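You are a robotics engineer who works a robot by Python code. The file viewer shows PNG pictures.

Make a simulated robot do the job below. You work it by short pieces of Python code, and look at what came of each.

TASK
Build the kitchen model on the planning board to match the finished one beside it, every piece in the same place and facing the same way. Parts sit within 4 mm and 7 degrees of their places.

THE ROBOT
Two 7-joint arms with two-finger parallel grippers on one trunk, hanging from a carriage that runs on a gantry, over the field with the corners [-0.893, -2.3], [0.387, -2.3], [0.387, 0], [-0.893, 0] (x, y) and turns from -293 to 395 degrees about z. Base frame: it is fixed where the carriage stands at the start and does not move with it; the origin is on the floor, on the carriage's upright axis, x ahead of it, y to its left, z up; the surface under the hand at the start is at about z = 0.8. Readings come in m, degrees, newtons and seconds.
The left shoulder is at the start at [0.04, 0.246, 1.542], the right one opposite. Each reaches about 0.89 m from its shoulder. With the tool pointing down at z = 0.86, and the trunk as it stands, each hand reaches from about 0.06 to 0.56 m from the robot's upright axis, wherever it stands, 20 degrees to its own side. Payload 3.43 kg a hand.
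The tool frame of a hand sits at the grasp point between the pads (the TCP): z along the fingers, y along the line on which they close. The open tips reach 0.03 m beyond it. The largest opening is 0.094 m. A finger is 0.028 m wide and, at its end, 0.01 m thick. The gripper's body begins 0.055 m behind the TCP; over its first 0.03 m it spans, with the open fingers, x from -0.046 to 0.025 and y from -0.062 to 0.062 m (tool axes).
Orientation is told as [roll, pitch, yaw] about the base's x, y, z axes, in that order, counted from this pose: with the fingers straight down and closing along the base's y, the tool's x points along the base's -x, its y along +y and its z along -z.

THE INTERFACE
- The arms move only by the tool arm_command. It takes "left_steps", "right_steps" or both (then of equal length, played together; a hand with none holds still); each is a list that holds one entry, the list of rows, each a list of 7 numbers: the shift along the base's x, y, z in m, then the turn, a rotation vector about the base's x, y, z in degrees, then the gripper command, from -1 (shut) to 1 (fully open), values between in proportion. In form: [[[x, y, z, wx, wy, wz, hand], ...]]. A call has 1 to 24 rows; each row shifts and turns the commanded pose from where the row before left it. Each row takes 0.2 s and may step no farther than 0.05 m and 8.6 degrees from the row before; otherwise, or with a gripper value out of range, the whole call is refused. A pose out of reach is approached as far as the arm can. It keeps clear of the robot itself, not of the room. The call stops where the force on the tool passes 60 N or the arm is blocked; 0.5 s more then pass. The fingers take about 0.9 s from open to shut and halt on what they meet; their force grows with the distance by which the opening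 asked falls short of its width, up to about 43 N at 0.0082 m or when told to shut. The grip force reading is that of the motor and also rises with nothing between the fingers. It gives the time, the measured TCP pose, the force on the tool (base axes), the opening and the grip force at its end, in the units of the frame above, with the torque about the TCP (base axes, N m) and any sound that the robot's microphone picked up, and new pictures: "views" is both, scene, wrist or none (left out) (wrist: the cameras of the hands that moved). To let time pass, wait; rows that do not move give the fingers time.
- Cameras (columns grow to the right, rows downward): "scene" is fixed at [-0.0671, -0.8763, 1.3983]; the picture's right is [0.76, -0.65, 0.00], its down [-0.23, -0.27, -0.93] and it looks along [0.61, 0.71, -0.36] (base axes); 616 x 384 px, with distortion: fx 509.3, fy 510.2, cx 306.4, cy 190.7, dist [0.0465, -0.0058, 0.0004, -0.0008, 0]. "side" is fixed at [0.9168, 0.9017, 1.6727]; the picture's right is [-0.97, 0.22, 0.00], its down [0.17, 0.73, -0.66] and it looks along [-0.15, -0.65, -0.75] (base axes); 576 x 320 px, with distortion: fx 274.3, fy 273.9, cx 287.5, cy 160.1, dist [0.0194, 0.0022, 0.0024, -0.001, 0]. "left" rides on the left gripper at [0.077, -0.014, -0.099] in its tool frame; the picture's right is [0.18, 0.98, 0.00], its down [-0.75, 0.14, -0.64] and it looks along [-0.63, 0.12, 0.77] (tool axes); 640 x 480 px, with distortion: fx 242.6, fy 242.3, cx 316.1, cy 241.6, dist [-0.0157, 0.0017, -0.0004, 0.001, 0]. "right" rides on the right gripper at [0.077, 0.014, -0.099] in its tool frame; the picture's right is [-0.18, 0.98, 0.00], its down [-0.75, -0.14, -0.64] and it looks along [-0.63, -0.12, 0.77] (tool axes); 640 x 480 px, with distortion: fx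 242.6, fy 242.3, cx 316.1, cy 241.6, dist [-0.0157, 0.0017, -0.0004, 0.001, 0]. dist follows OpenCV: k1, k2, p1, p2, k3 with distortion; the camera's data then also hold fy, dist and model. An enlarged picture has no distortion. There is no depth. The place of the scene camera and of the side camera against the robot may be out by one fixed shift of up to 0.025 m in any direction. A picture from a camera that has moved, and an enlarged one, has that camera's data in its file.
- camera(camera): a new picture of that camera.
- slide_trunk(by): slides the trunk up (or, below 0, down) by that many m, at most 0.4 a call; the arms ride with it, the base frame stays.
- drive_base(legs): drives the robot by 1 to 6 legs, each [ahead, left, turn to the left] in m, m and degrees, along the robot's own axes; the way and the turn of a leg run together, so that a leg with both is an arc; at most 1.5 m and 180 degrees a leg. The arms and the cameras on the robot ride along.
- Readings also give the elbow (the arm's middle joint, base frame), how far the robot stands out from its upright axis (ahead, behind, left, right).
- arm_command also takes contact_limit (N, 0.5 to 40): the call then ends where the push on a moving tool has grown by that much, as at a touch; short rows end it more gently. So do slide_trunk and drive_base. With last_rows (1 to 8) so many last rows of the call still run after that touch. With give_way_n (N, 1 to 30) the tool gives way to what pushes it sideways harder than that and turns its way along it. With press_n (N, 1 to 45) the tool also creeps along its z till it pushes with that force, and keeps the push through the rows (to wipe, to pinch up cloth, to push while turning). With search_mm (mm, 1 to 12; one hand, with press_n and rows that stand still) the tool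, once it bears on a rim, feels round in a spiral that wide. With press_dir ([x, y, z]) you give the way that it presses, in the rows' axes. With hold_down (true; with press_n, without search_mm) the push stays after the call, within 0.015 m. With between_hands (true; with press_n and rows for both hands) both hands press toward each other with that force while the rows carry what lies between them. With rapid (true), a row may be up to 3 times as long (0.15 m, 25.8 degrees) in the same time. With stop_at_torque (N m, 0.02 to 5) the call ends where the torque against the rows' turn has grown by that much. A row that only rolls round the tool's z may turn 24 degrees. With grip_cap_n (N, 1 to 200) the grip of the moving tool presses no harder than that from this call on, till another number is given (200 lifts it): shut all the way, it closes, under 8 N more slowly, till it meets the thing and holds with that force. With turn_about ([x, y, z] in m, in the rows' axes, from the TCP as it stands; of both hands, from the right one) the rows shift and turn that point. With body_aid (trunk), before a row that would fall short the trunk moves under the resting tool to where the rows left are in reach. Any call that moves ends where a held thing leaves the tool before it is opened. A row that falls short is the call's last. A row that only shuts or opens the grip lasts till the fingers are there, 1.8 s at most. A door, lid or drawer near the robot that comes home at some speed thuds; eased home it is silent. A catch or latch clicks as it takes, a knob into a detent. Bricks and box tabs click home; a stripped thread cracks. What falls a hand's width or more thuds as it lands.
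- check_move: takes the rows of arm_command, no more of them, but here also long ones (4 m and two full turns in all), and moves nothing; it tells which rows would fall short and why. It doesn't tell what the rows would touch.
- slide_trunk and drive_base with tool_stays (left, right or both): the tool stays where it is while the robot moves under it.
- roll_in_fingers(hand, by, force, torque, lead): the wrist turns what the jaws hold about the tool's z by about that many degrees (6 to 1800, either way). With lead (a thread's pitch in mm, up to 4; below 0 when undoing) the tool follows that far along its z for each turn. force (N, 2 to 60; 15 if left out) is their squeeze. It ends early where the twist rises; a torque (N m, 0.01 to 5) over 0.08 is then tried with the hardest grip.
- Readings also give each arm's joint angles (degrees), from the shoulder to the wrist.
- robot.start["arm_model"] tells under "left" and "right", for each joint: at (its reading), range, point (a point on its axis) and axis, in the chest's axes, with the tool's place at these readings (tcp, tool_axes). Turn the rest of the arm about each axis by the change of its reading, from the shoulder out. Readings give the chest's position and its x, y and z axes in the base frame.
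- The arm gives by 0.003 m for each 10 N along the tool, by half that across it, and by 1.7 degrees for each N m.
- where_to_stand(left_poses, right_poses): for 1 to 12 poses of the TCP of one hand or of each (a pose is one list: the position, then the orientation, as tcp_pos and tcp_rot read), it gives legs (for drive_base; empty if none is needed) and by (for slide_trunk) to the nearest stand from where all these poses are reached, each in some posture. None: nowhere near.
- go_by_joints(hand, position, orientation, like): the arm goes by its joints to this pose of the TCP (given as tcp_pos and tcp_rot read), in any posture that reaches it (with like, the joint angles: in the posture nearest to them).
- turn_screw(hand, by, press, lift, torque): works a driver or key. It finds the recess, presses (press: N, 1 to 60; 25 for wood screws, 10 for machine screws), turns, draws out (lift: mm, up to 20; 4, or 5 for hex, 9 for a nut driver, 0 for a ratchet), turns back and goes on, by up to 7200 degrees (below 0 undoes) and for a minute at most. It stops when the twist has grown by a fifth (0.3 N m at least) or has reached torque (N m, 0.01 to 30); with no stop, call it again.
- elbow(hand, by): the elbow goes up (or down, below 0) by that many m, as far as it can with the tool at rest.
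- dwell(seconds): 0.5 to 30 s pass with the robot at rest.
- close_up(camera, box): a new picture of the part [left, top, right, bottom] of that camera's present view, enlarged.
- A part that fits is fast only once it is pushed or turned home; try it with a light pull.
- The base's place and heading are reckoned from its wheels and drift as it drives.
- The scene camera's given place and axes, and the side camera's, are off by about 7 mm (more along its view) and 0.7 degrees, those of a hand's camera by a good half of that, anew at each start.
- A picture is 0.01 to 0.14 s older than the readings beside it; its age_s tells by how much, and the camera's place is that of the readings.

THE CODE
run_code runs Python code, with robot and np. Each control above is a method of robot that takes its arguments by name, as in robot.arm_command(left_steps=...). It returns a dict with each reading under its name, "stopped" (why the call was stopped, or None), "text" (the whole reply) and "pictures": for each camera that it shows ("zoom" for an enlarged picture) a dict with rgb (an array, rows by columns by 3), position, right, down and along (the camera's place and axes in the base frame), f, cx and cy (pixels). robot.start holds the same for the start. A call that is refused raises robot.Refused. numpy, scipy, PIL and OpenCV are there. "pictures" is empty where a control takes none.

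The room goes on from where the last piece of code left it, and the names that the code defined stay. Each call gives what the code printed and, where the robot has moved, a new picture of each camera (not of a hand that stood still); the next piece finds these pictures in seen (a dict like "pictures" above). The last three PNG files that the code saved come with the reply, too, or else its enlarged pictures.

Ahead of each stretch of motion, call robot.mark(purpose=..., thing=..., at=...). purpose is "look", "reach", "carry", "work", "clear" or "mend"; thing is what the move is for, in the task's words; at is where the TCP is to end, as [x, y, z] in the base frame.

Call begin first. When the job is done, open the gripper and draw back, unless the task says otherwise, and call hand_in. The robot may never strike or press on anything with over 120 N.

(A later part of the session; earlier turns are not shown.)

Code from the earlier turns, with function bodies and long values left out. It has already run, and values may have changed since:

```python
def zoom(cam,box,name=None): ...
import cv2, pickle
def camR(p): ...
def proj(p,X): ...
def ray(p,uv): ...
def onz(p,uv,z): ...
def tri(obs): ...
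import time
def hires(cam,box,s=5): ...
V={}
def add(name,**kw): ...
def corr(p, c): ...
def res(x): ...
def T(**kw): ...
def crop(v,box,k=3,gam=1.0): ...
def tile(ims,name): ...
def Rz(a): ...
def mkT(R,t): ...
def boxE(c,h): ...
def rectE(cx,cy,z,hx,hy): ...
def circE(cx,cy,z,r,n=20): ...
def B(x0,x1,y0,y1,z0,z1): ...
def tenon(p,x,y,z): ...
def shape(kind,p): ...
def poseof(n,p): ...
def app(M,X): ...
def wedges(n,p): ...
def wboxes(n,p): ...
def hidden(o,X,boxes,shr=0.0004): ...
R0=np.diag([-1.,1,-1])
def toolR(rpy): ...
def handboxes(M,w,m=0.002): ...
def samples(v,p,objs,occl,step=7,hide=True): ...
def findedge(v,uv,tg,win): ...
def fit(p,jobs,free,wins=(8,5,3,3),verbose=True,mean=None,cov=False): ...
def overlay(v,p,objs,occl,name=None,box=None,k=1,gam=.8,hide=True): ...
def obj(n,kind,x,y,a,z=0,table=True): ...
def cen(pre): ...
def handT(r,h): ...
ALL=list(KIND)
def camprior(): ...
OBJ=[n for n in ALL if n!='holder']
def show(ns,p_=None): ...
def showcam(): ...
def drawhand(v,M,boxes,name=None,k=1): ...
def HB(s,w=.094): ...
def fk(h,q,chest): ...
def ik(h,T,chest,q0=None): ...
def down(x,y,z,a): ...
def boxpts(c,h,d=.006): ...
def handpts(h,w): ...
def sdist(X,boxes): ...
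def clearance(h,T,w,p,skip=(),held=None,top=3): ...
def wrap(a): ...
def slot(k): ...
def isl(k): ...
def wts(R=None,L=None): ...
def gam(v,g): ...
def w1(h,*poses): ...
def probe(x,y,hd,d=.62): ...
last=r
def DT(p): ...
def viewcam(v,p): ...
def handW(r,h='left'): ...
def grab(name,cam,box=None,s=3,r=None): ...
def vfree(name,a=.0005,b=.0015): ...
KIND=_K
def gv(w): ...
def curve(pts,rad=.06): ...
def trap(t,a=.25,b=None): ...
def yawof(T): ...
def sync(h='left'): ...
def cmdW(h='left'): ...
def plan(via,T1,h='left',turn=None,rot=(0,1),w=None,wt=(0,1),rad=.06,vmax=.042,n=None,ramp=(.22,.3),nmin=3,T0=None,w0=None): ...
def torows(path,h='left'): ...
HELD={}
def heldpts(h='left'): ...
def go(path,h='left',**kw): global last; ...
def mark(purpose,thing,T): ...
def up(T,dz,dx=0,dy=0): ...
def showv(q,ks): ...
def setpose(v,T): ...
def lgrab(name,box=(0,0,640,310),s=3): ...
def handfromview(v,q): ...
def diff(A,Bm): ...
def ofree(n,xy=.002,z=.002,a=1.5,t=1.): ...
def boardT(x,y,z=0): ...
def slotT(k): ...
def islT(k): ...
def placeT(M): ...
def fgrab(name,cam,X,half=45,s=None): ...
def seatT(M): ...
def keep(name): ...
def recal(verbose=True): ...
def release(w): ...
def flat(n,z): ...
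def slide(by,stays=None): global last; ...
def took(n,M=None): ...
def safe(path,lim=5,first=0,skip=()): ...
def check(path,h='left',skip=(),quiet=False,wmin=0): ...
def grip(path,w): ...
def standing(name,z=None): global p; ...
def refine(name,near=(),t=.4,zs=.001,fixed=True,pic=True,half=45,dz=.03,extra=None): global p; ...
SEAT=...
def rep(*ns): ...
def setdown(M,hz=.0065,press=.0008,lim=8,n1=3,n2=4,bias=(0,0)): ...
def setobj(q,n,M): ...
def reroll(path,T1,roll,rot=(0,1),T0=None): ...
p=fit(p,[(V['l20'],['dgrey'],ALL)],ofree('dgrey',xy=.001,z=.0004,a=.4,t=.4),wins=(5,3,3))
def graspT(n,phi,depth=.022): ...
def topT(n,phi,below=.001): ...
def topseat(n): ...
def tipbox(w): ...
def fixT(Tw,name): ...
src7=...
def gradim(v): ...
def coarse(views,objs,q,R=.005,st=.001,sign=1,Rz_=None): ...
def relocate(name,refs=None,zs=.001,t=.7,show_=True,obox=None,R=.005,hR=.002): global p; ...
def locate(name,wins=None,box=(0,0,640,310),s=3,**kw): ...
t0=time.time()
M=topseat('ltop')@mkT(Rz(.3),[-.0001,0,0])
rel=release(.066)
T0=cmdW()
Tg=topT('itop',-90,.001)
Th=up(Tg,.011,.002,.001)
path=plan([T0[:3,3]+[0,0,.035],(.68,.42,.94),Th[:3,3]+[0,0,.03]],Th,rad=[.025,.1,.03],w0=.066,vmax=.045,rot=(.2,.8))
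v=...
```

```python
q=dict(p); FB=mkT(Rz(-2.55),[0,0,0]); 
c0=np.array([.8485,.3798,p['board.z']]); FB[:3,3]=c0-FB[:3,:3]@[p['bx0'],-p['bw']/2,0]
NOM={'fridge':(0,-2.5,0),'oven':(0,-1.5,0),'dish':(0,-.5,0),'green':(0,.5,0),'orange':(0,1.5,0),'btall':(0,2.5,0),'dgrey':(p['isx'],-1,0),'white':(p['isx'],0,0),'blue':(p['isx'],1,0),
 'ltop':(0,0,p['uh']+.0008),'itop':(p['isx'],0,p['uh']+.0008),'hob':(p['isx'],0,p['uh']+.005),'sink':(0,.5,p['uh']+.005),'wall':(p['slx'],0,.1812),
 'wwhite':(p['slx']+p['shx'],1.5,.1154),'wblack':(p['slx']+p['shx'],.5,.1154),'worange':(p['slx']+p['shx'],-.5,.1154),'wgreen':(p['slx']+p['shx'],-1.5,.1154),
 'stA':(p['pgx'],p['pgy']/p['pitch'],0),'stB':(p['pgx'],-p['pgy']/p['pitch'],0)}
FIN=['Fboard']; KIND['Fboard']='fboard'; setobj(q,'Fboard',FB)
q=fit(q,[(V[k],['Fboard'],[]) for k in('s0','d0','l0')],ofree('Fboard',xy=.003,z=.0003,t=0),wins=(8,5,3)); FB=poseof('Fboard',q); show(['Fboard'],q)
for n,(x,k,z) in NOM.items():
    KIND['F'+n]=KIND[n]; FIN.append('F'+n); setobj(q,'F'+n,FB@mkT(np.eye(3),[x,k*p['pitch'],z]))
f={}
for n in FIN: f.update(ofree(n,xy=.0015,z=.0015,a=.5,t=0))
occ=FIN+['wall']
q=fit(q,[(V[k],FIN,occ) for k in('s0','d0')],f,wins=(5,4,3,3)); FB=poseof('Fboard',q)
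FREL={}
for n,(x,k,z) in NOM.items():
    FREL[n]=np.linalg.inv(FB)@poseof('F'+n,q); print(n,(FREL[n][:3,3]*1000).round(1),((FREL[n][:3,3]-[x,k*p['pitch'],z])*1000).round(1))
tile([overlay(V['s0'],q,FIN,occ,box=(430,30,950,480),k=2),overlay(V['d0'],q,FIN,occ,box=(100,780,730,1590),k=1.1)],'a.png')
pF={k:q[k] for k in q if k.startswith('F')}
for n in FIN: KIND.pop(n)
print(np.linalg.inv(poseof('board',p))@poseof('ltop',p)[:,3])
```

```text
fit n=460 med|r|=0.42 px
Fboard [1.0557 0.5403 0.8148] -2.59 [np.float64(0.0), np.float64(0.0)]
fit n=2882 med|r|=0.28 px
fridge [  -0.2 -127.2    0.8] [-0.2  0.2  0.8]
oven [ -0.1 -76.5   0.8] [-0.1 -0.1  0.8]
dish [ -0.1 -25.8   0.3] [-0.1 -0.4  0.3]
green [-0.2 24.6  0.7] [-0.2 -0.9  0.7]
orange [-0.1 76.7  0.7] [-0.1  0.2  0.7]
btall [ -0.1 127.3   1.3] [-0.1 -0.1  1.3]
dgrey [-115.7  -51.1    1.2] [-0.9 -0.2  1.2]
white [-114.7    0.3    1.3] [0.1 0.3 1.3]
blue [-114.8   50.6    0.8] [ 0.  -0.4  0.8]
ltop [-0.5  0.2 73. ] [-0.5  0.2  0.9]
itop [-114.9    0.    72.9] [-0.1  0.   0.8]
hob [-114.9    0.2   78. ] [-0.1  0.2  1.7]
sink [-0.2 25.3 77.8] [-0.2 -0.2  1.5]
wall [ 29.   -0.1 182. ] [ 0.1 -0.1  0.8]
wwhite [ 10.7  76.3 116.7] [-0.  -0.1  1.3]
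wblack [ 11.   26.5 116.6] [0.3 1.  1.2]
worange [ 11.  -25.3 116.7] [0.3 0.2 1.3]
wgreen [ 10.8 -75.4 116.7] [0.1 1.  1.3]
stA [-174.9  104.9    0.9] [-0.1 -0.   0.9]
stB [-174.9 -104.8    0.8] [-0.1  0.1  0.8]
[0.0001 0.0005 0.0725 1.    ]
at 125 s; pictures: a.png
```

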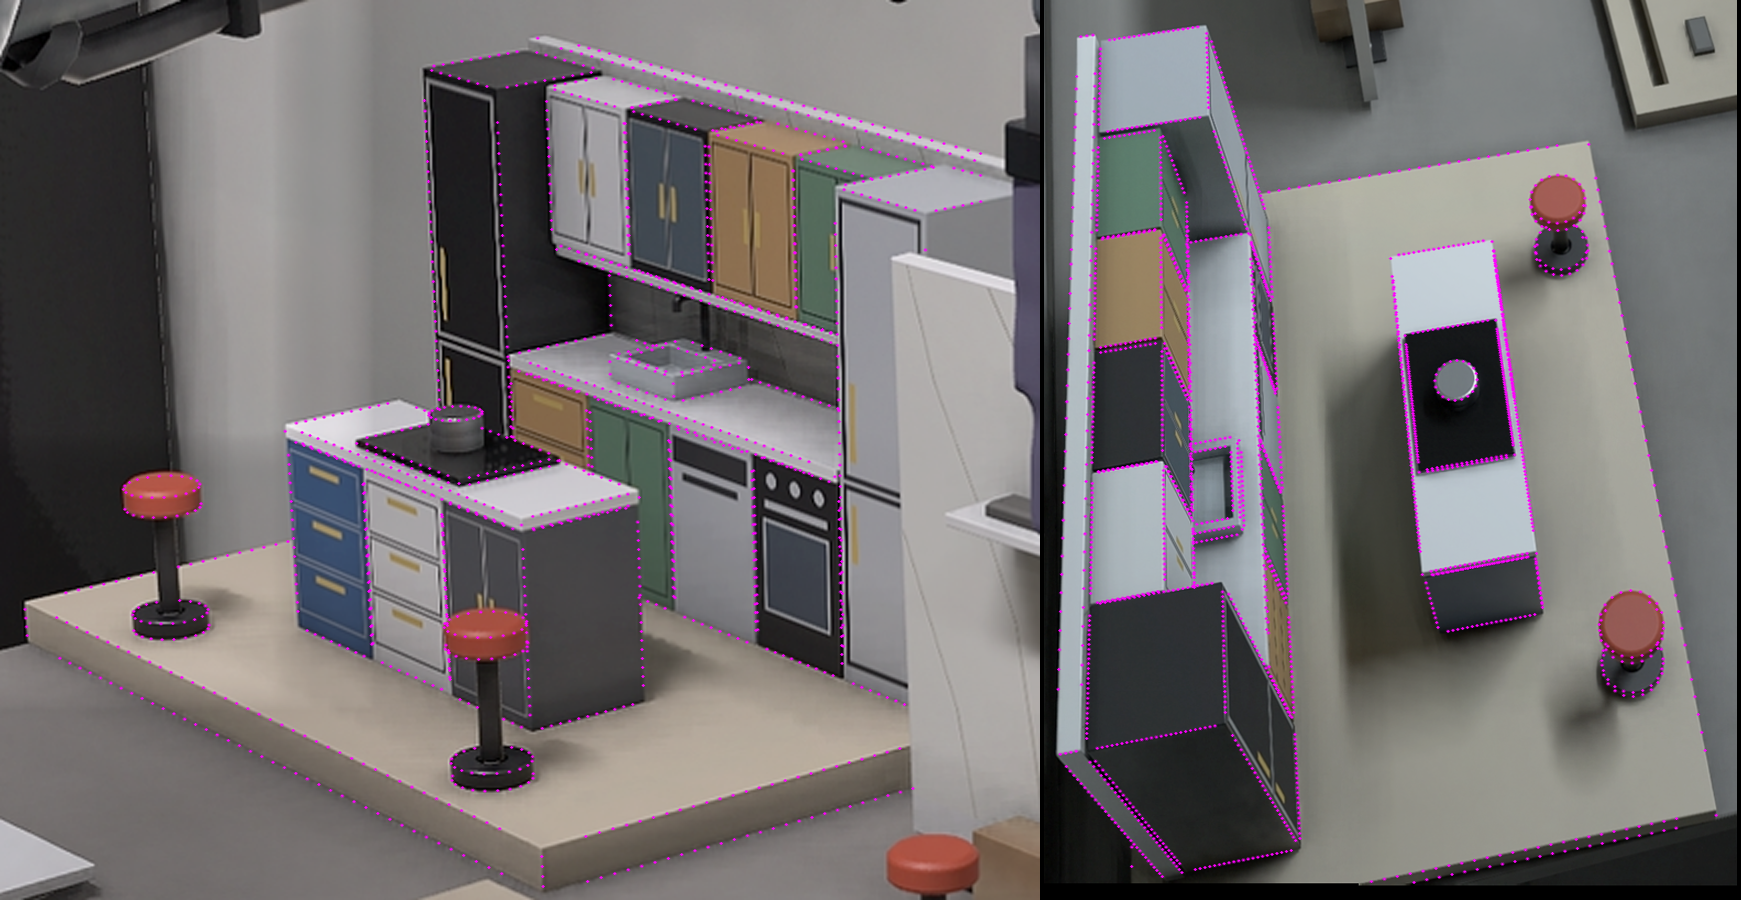

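```python
def topseat(n): return boardT(0 if n=='ltop' else p['isx'],0,.0724)
Tg=topT('itop',-90,.001); Tc=fixT(Tg,'l33'); Tc[:3,:3]=Rz(yawof(Tc))@R0
go(grip(plan([],Tc,n=3,w=.058),0.)); took('itop')
v=lgrab('l34'); 
for i in range(6): p['l34#%d'%i]=p['l33#%d'%i]
v['H']=handfromview(v,p); setobj(p,'itop',v['H']@HELD['left'][1]); setobj(p,'itop',up(poseof('itop',p),*np.roll(coarse([v],['itop'],p,.003,.0005),1)))
p=fit(p,[(v,['itop'],ALL)],ofree('itop',t=.3),wins=(6,4,3)); HELD['left']=('itop',np.linalg.inv(v['H'])@poseof('itop',p)); print(HELD['left'][1][:3])
Tp=placeT(topseat('itop')); T0=cmdW()
path=plan([T0[:3,3]+[0,0,.07],(Tp[0,3]-.005,.44,Tp[2,3]+.035),Tp[:3,3]+[.002,.02,.03]],up(Tp,.015,.002),rad=[.05,.08,.03],vmax=.042,rot=(.1,.7))
if HELD['left'][1][2,3]<.0305 and safe(path,5,0):
    mark('carry','island worktop',Tp); r=go(path)
    if not r['stopped']:
        v=locate('l35',t=.3,hR=0); refine('l35',['blue','white','dgrey','ltop'],half=60,dz=0); rep('itop','blue','white','dgrey','ltop')
```

```text
t 126.4 tcp [0.6137, 0.6011, 0.8341] [0.3, -0.3, -96.7] err mm [ 0.1  0.1 -1.1] [-0.33 -0.26 -0.21] F [0.6, 0.9, 0.1] w 0.048 42.7 q [33.2, 76.3, -111.6, 36.1, -15.8, 41.4, -5.3] chest z 1.3676 []
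fit n=226 med|r|=0.57 px
[[-0.0017  1.      0.0004 -0.0004]
 [ 1.      0.0017  0.0016  0.0005]
 [ 0.0016  0.0004 -1.      0.0292]]
16 rows: table 9; table 21; table 43; table 70; hob 70; hob 78; hob 87; blue 74; blue 44; blue 34; blue 33; blue 31; blue 29; white 24; white 17; white 15;
every row is in reach
t 130.0 tcp [0.6598, 0.2008, 0.9315] [0.2, 0.2, -89.8] err mm [1.6 1.4 0.5] [ 0.18 -0.11  0.06] F [-0.3, -0.4, -0.6] w 0.048 43.0 q [55.7, 92.9, -94.4, 125.9, -55.9, -20.3, 33.5] chest z 1.362 []
fit n=795 med|r|=0.52 px
hand - command [-0.01  0.4  -1.47] [-0.07 -0.13  0.07]
fit n=237 med|r|=0.53 px
held - expected [ 0.02 -0.06 -0.21] [-0.06  0.12  0.05]
fit n=1780 med|r|=0.31 px
hand - command [-0.03  0.11 -1.61] [ 0.   -0.17  0.16]
itop - seat [ 2.08  0.07 13.19] [0.19 0.26 0.23]
blue - seat [ 0.11 -0.74  0.34] [0.   0.   0.13]
white - seat [-0.47 -0.33  0.4 ] [0.   0.   0.15]
dgrey - seat [-0.53 -0.2   0.39] [0.   0.   0.13]
ltop - seat [0.09 0.47 0.04] [ 0.03 -0.19  0.15]
at 130 s; pictures: scene, left, side, a.png, b.png
```

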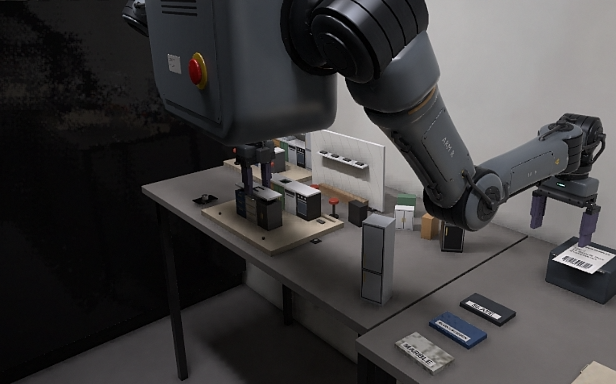

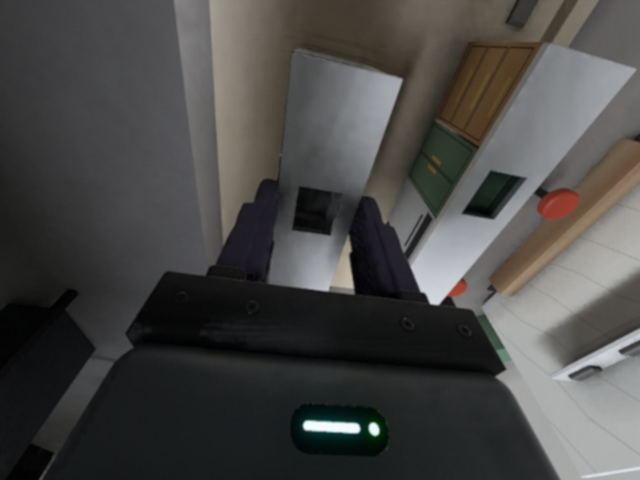

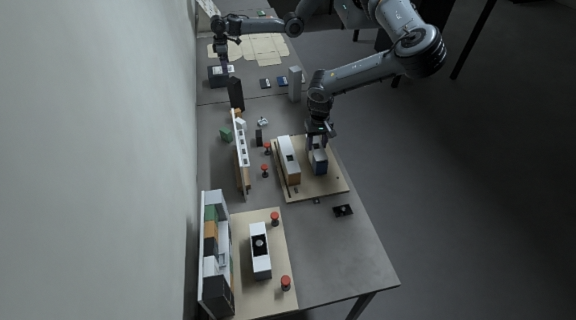

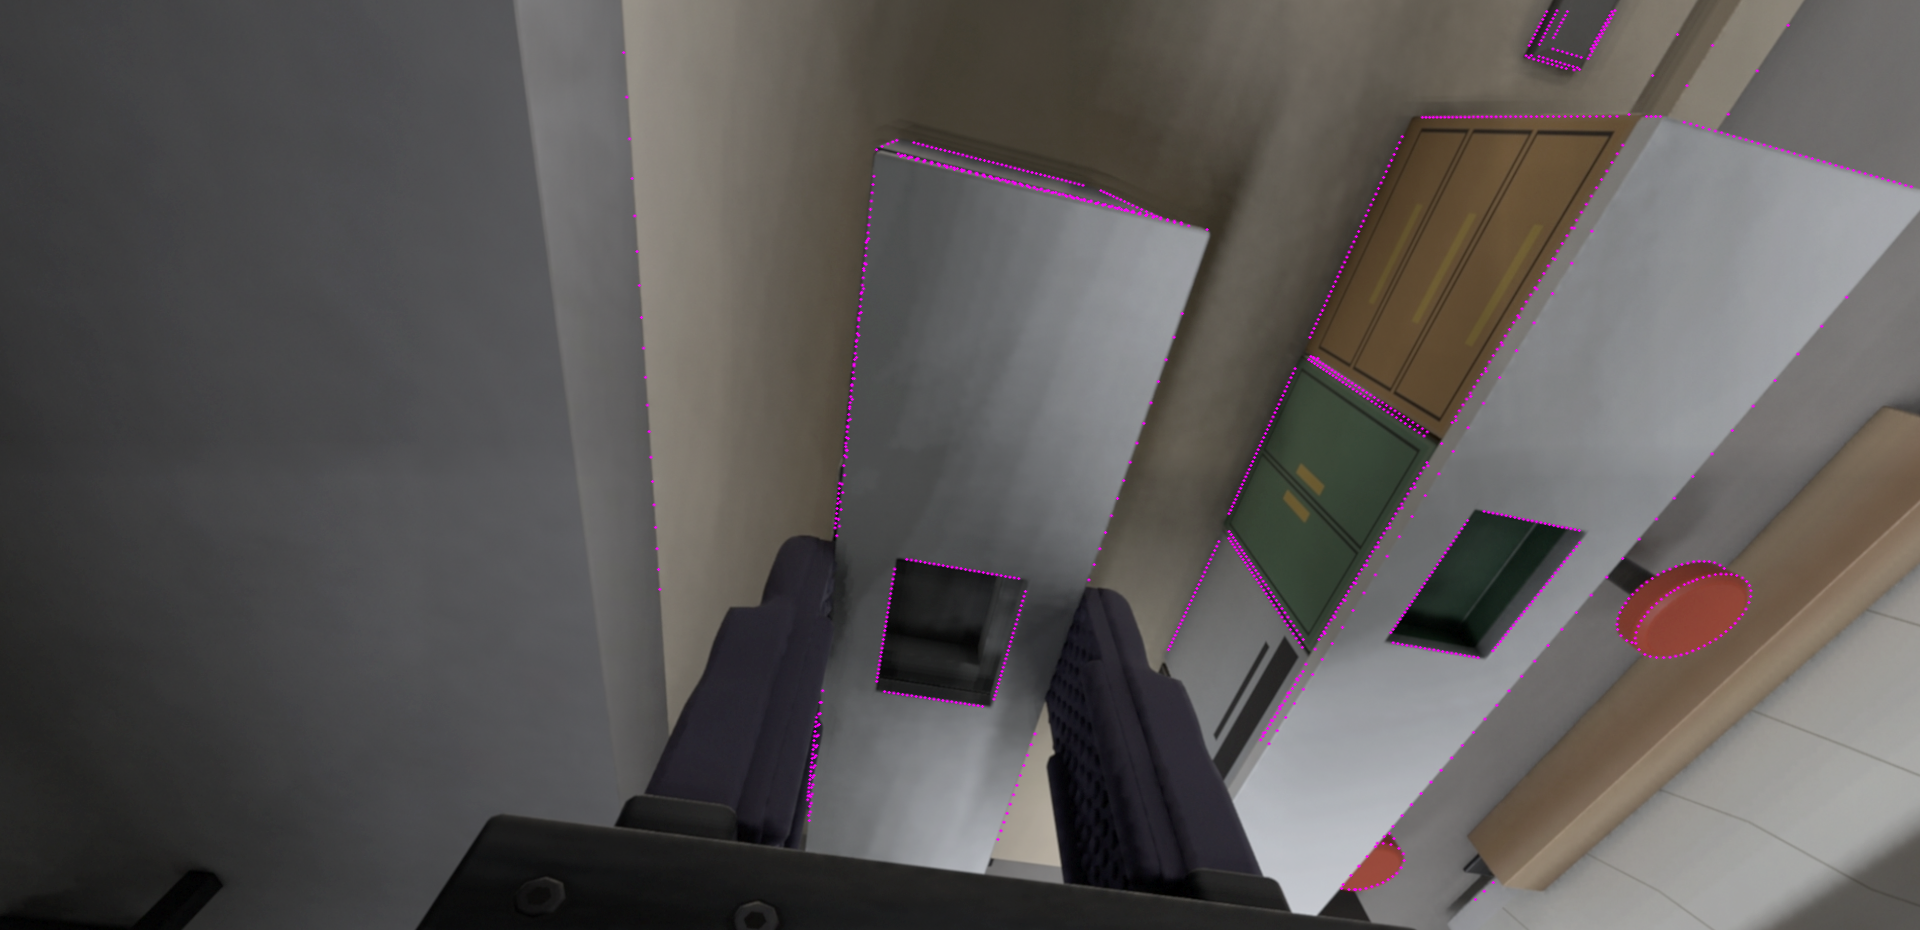

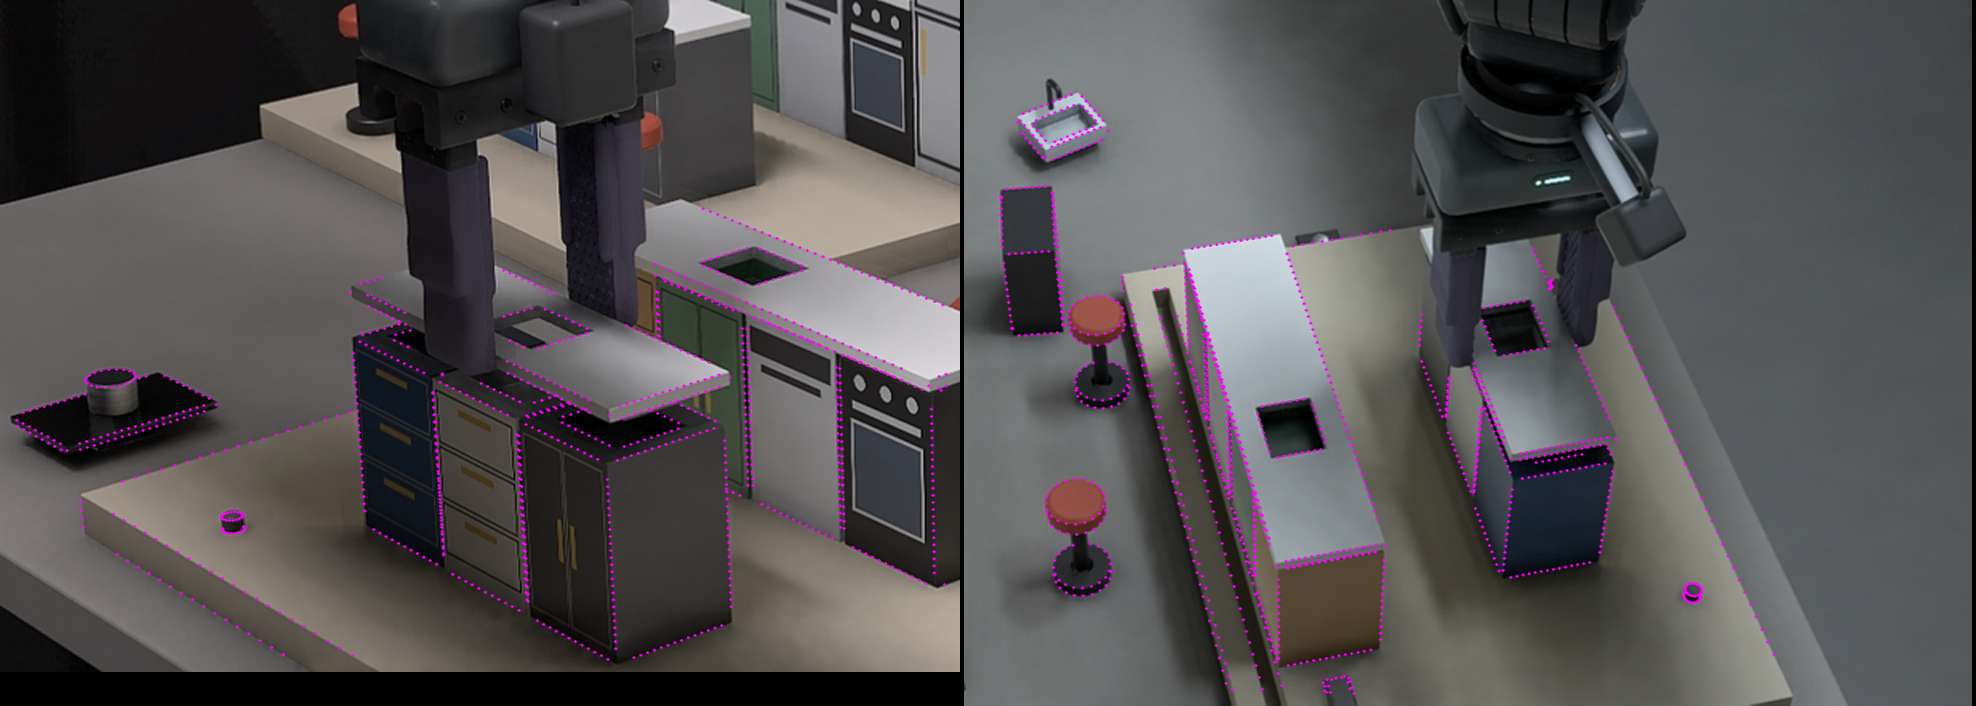

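```python
setdown(topseat('itop')@mkT(Rz(-.15),[-.0003,-.0004,0]),hz=.0078,press=.0,lim=6)
v=locate('l36',hR=0,t=.3,show_=False); refine('l36',['blue','white','dgrey'],half=60,dz=0); rep('itop','blue','white','dgrey')
```

```text
t 131.7 tcp [0.6559, 0.1999, 0.9188] [0.7, -0.2, -90.4] err mm [0.2 0.9 1. ] [-0.04 -0.34 -0.16] F [-0.4, 0.7, 0.0] w 0.048 42.7 q [54.1, 92.5, -95.7, 125.0, -52.6, -21.2, 31.5] chest z 1.362 []
fit n=725 med|r|=0.46 px
hand - command [-1.1  -0.03 -0.44] [-0.23 -0.29  0.01]
fit n=235 med|r|=0.55 px
held - expected [-0.02  0.09  0.16] [-0.15  0.09 -0.  ]
fit n=1391 med|r|=0.38 px
hand - command [-1.04 -0.28 -0.6 ] [-0.16 -0.34  0.11]
itop - seat [-1.25 -0.79  1.12] [-0.13  0.12 -0.22]
blue - seat [-0.11 -0.85  0.42] [0.   0.   0.47]
white - seat [-0.49 -0.4   0.41] [0.   0.   0.28]
dgrey - seat [-0.65 -0.34  0.38] [0.  0.  0.1]
at 132 s; pictures: scene, left, side, b.png
```

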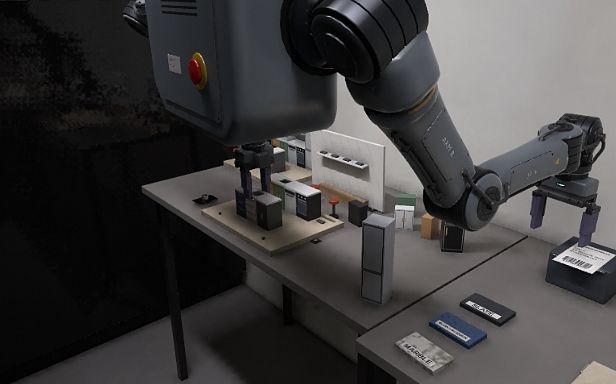

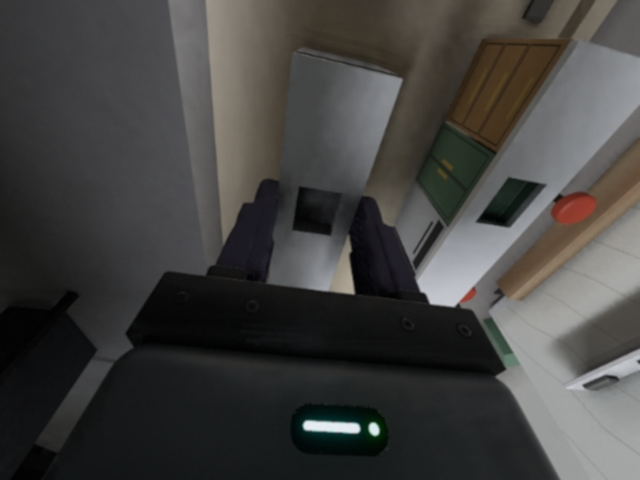

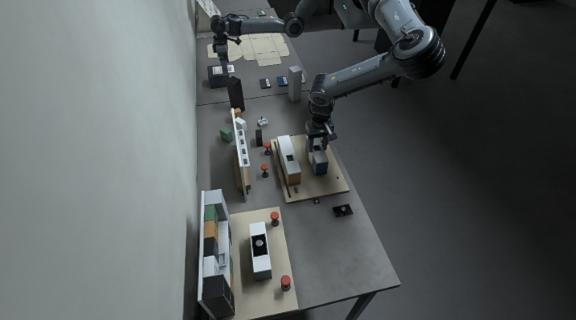

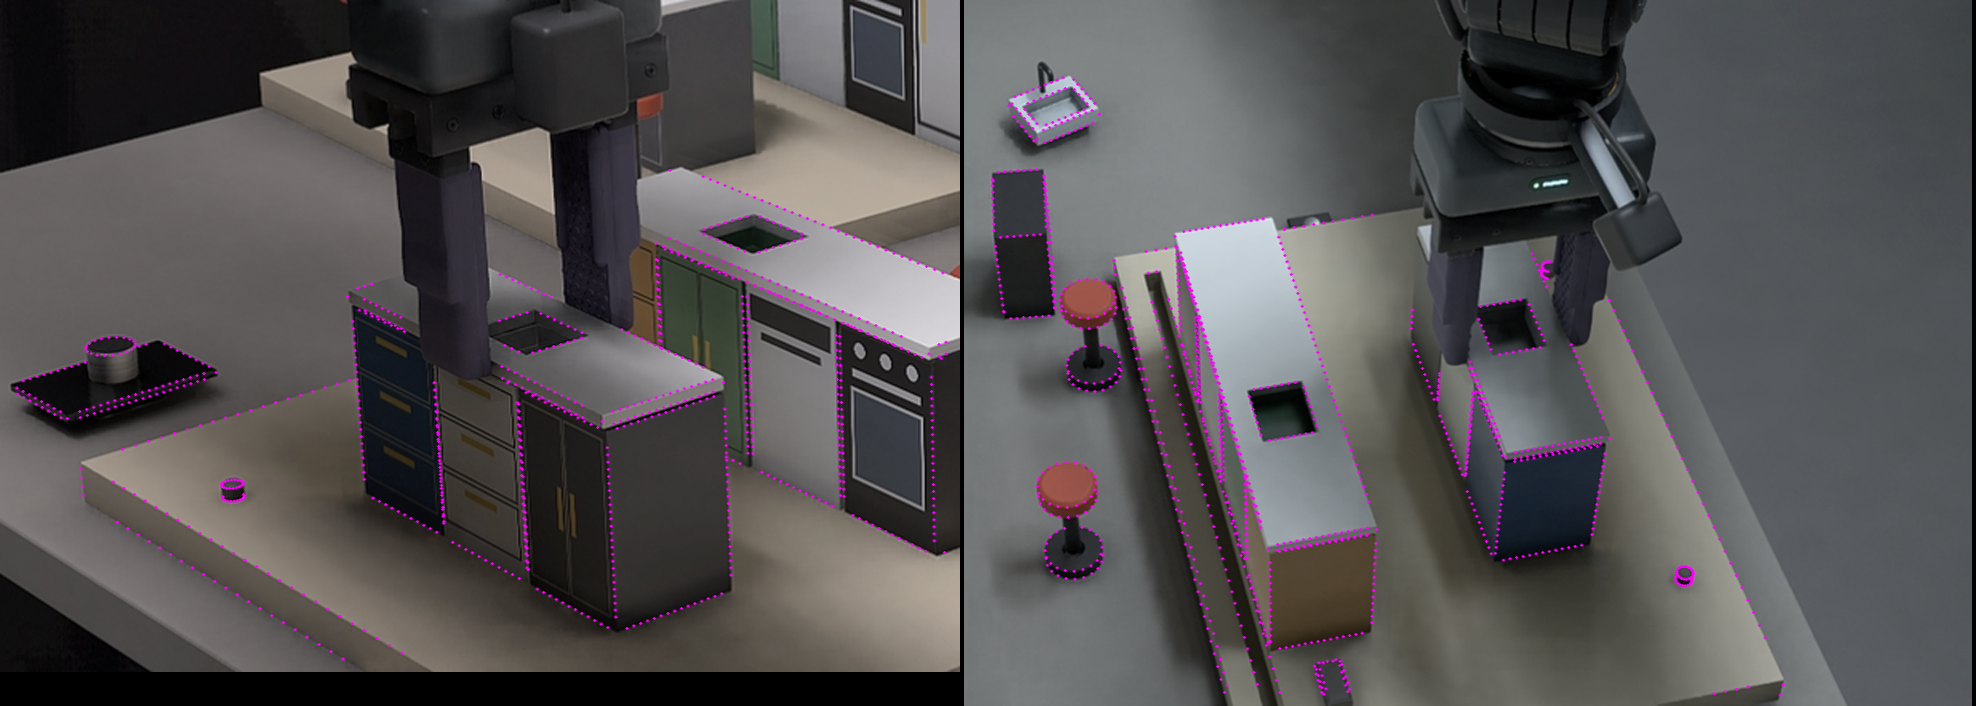

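```python
T0=up(cmdW(),-.0009,.0008,.0003); rel=[(T0,0.),(T0,.064)]; HELD.pop('left'); setobj(p,'itop',topseat('itop'))
M=poseof('hob',p); Tg=down(M[0,3],M[1,3],M[2,3]+p['hbt']+.0025+.03,-90); Th=up(Tg,.016,.001,.0005)
path=plan([T0[:3,3]+[0,0,.035],(.635,.38,.94),Th[:3,3]+[0,0,.035]],Th,rad=[.025,.07,.03],T0=T0,w0=.064,w=.036,wt=(.25,.7),vmax=.042)
if safe(path,5):
    mark('clear','island worktop',T0); go(rel)
    mark('reach','hob',Tg); go(path)
    v=locate('l37',show_=False); refine('l37',['itop'],half=60,dz=0,extra={**ofree('itop'),**ofree('hob',t=0)}); rep('itop'); show(['hob'])
    overlay(v,p,OBJ,ALL,'a.png',gam=.45)
```

```text
11 rows: itop 7; itop 16; itop 27; itop 25; itop 27; itop 54; hob 79; hob 54; hob 30; hob 14; hob 10;
every row is in reach
t 132.6 tcp [0.656, 0.1994, 0.9173] [0.6, -0.2, -90.4] err mm [-0.5  0.1  0.4] [-0.03 -0.24 -0.16] F [-0.4, -0.2, -0.2] w 0.0637 0.1 q [54.0, 92.4, -95.8, 124.8, -52.4, -21.3, 31.4] chest z 1.362 []
t 135.3 tcp [0.6271, 0.4443, 0.8571] [0.1, -0.1, -89.7] err mm [-1.6 -0.  -0.8] [-0.1  -0.1   0.03] F [-0.6, -0.4, 0.0] w 0.0358 0.1 q [53.5, 94.4, -111.5, 84.3, -32.3, 7.5, 0.6] chest z 1.3708 []
fit n=195 med|r|=0.53 px
hand - command [-0.53 -1.45 -1.42] [-0.01 -0.02  0.09]
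fit n=444 med|r|=0.31 px
hand - command [ 0.37 -1.05 -0.98] [-0.03 -0.09  0.21]
itop - seat [-0.49 -0.51  0.07] [ 0.05  0.01 -0.17]
hob [0.63   0.4461 0.8084] 90.87 []
at 135 s; pictures: scene, left, side, b.png, a.png
```

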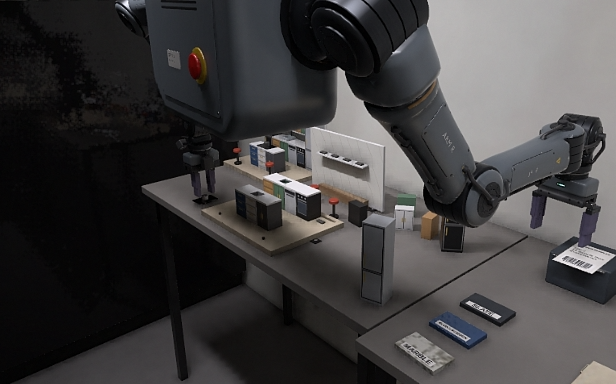

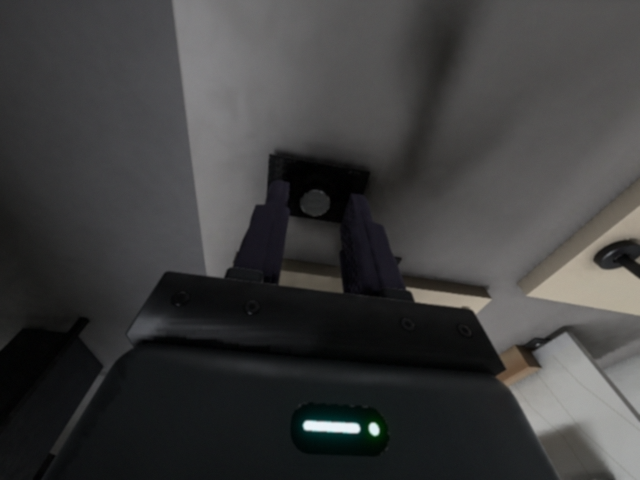

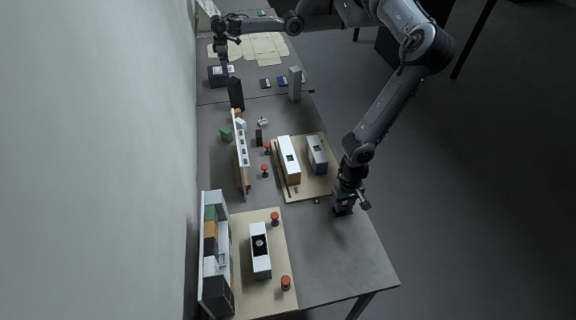

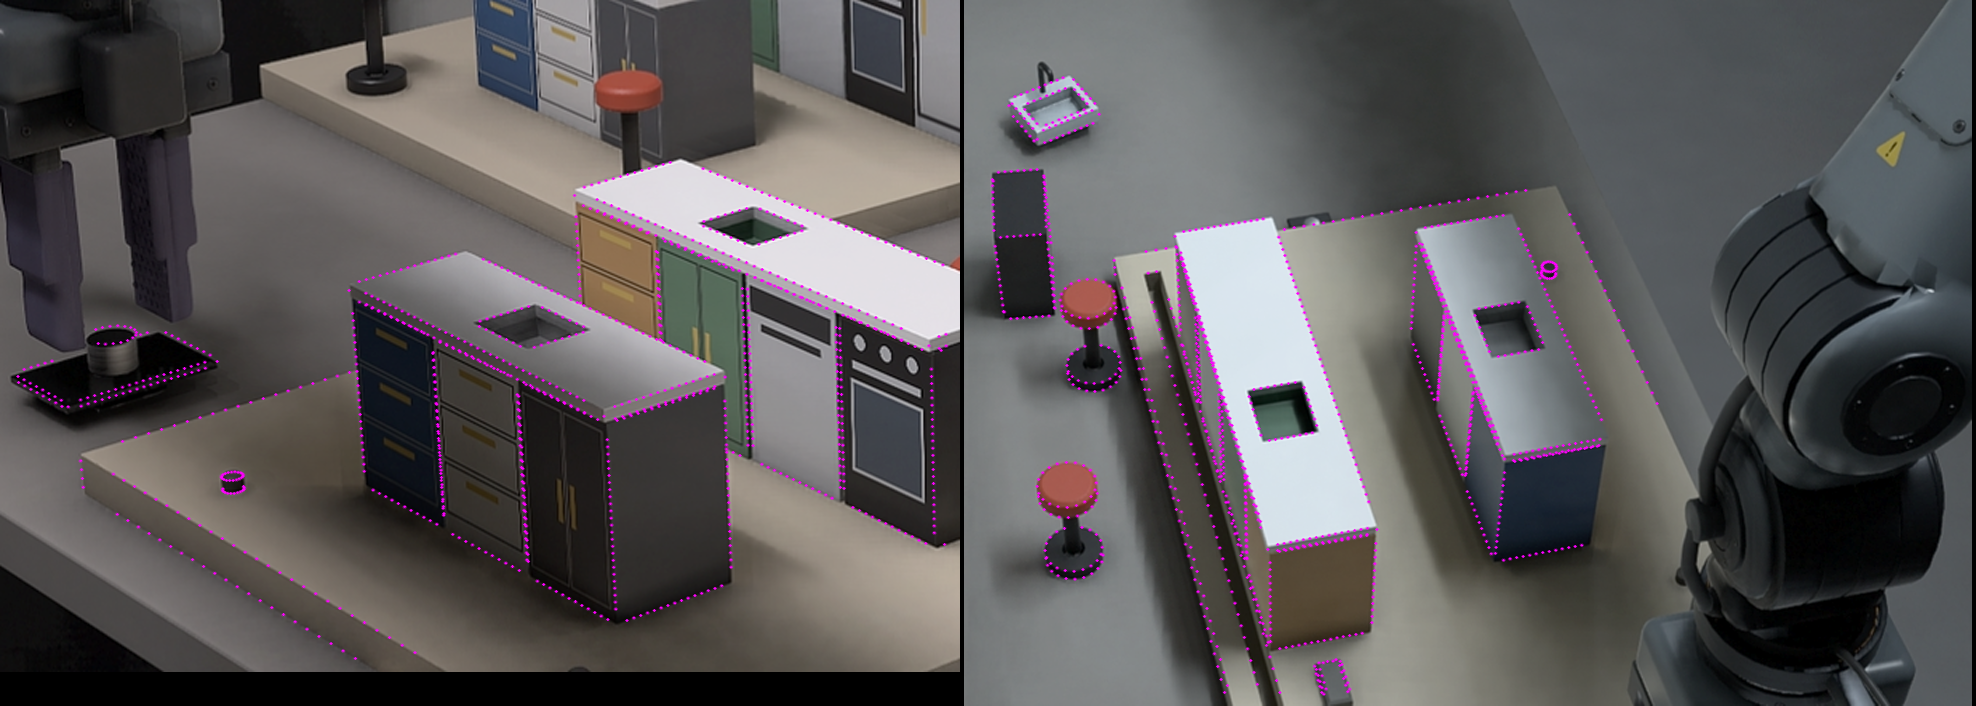

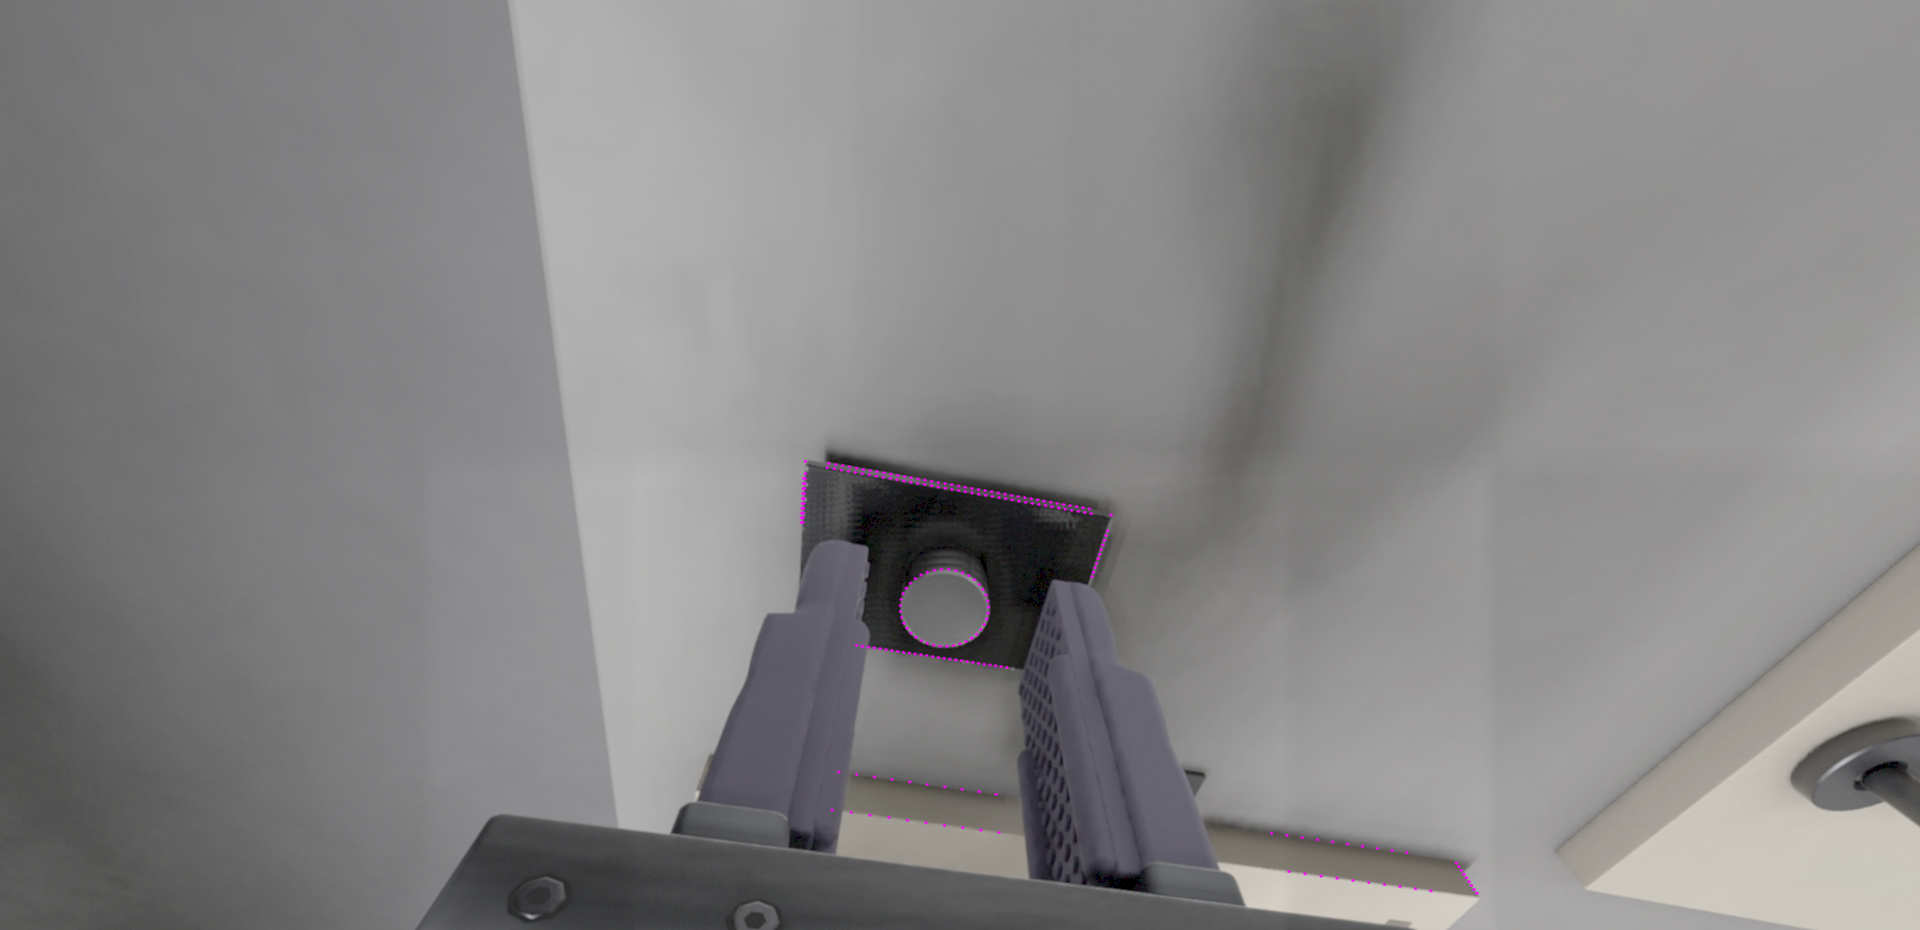

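```python
M=poseof('hob',p); Tg=down(M[0,3],M[1,3],M[2,3]+p['hbt']+.002+.03,-90); Tc=fixT(Tg,'l37'); Tc[:3,:3]=Rz(yawof(Tc))@R0
go(grip(plan([],Tc,n=3,w=.028),0.)); took('hob')
def inhand(name,prev,R=.003,t=.3):
    global p
    v=lgrab(name); n=HELD['left'][0]
    for i in range(6): p[name+'#%d'%i]=p[prev+'#%d'%i]
    v['H']=handfromview(v,p); v['hands']=handboxes(v['H'],last['left_grip_width'],.001); setobj(p,n,v['H']@HELD['left'][1]); setobj(p,n,up(poseof(n,p),*np.roll(coarse([v],[n],p,R,.0005),1)))
    p=fit(p,[(v,[n],ALL)],ofree(n,t=t,a=3),wins=(6,4,3)); HELD['left']=(n,np.linalg.inv(v['H'])@poseof(n,p)); print(HELD['left'][1][:3]); return v
v=inhand('l38','l37'); overlay(v,p,['hob'],ALL,'a.png',box=(650,350,1300,800),k=1.6,gam=.5)
SEAT['hob']=lambda:poseof('itop',p)@mkT(Rz(180),[0,0,p['topt']+.0008])
Tp=placeT(SEAT['hob']()); T0=cmdW(); print(yawof(Tp))
path=plan([T0[:3,3]+[0,0,.10],Tp[:3,3]+[0,.03,.04]],up(Tp,.017,.001),rad=[.07,.035],vmax=.04,rot=(.1,.85))
print(safe(path,5,0))
```

```text
t 136.8 tcp [0.6283, 0.4468, 0.8436] [0.0, -0.2, -90.1] err mm [0.1 1.3 0.3] [-0.2   0.   -0.16] F [-0.7, -0.2, 0.6] w 0.0175 43.0 q [52.1, 92.2, -112.8, 82.2, -29.6, 8.3, 1.1] chest z 1.3708 []
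fit n=161 med|r|=0.52 px
[[ 0.9998 -0.0186  0.0002 -0.001 ]
 [-0.0186 -0.9998  0.0006  0.0002]
 [ 0.0002 -0.0006 -1.      0.0352]]
-1.4661021092374515
16 rows: table 11; table 19; table 35; table 58; board 75; board 88; itop 69; itop 45; itop 32; itop 32; itop 35; itop 37; itop 32; itop 25; itop 20; itop 18;
every row is in reach
True
at 137 s; pictures: scene, left, side, a.png
```

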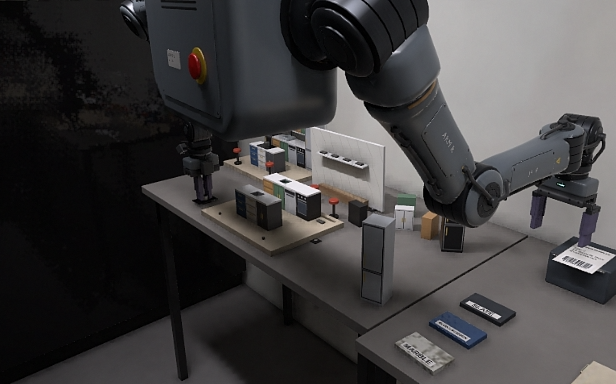

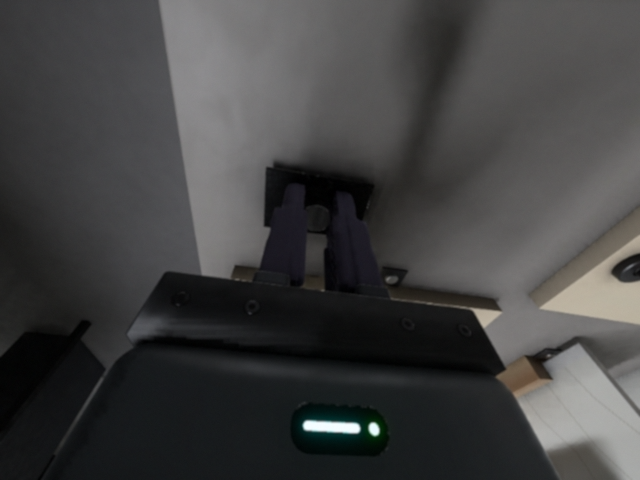

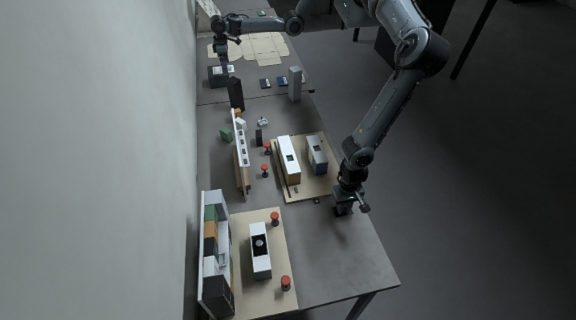

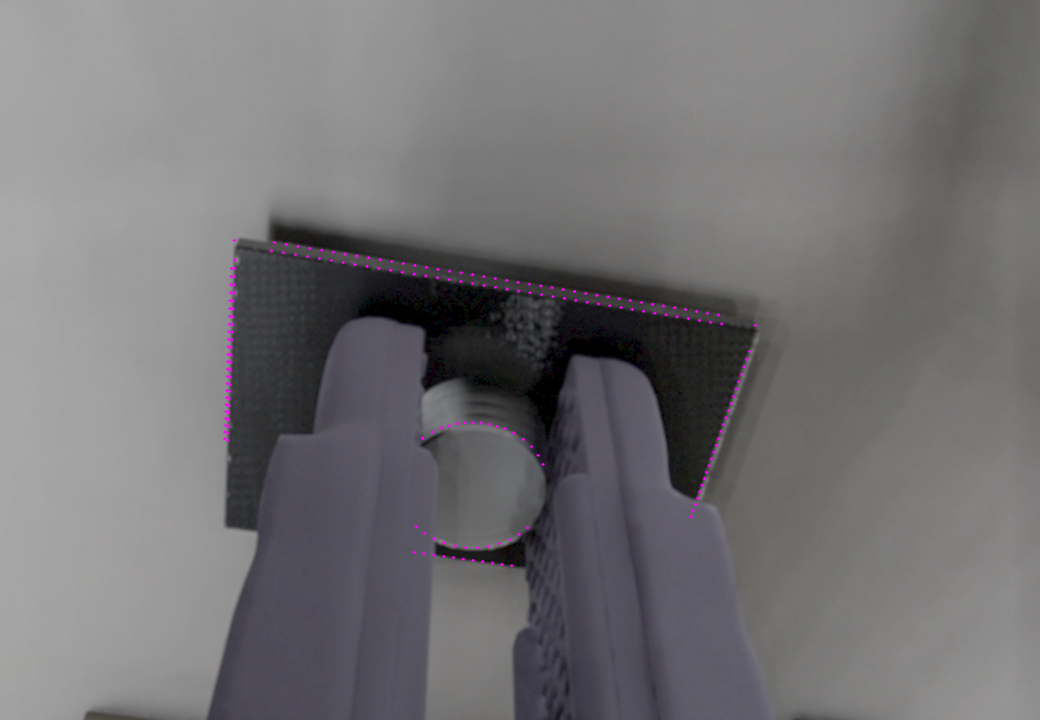

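```python
mark('carry','hob',Tp); r=go(path)
if not r['stopped']:
    v=locate('l39',t=.6,hR=.002,show_=False); refine('l39',['itop','blue','white','dgrey'],half=50,dz=0,t=.6); rep('hob','itop'); overlay(v,p,OBJ,ALL,'a.png',gam=.6)
```

```text
t 140.3 tcp [0.6554, 0.1991, 0.9436] [0.3, 0.0, -1.3] err mm [-0.9  0.8 -0.4] [ 0.21 -0.03 -0.1 ] F [-0.8, 0.1, 0.4] w 0.0175 42.9 q [62.5, 94.4, -98.8, 128.0, -59.1, -20.0, 123.6] chest z 1.3624 []
fit n=994 med|r|=0.42 px
hand - command [ 0.01  0.18 -0.36] [ 0.26 -0.06  0.12]
fit n=157 med|r|=0.39 px
held - expected [-0.24  0.15  0.36] [-0.15  0.02 -0.05]
fit n=1693 med|r|=0.39 px
hand - command [ 0.2   0.24 -0.36] [ 0.24 -0.01  0.11]
hob - seat [ 1.05  0.66 16.26] [ 0.36 -0.12  0.16]
itop - seat [-0.2  -0.5   0.02] [ 0.05  0.01 -0.18]
at 140 s; pictures: scene, left, side, b.png, a.png
```

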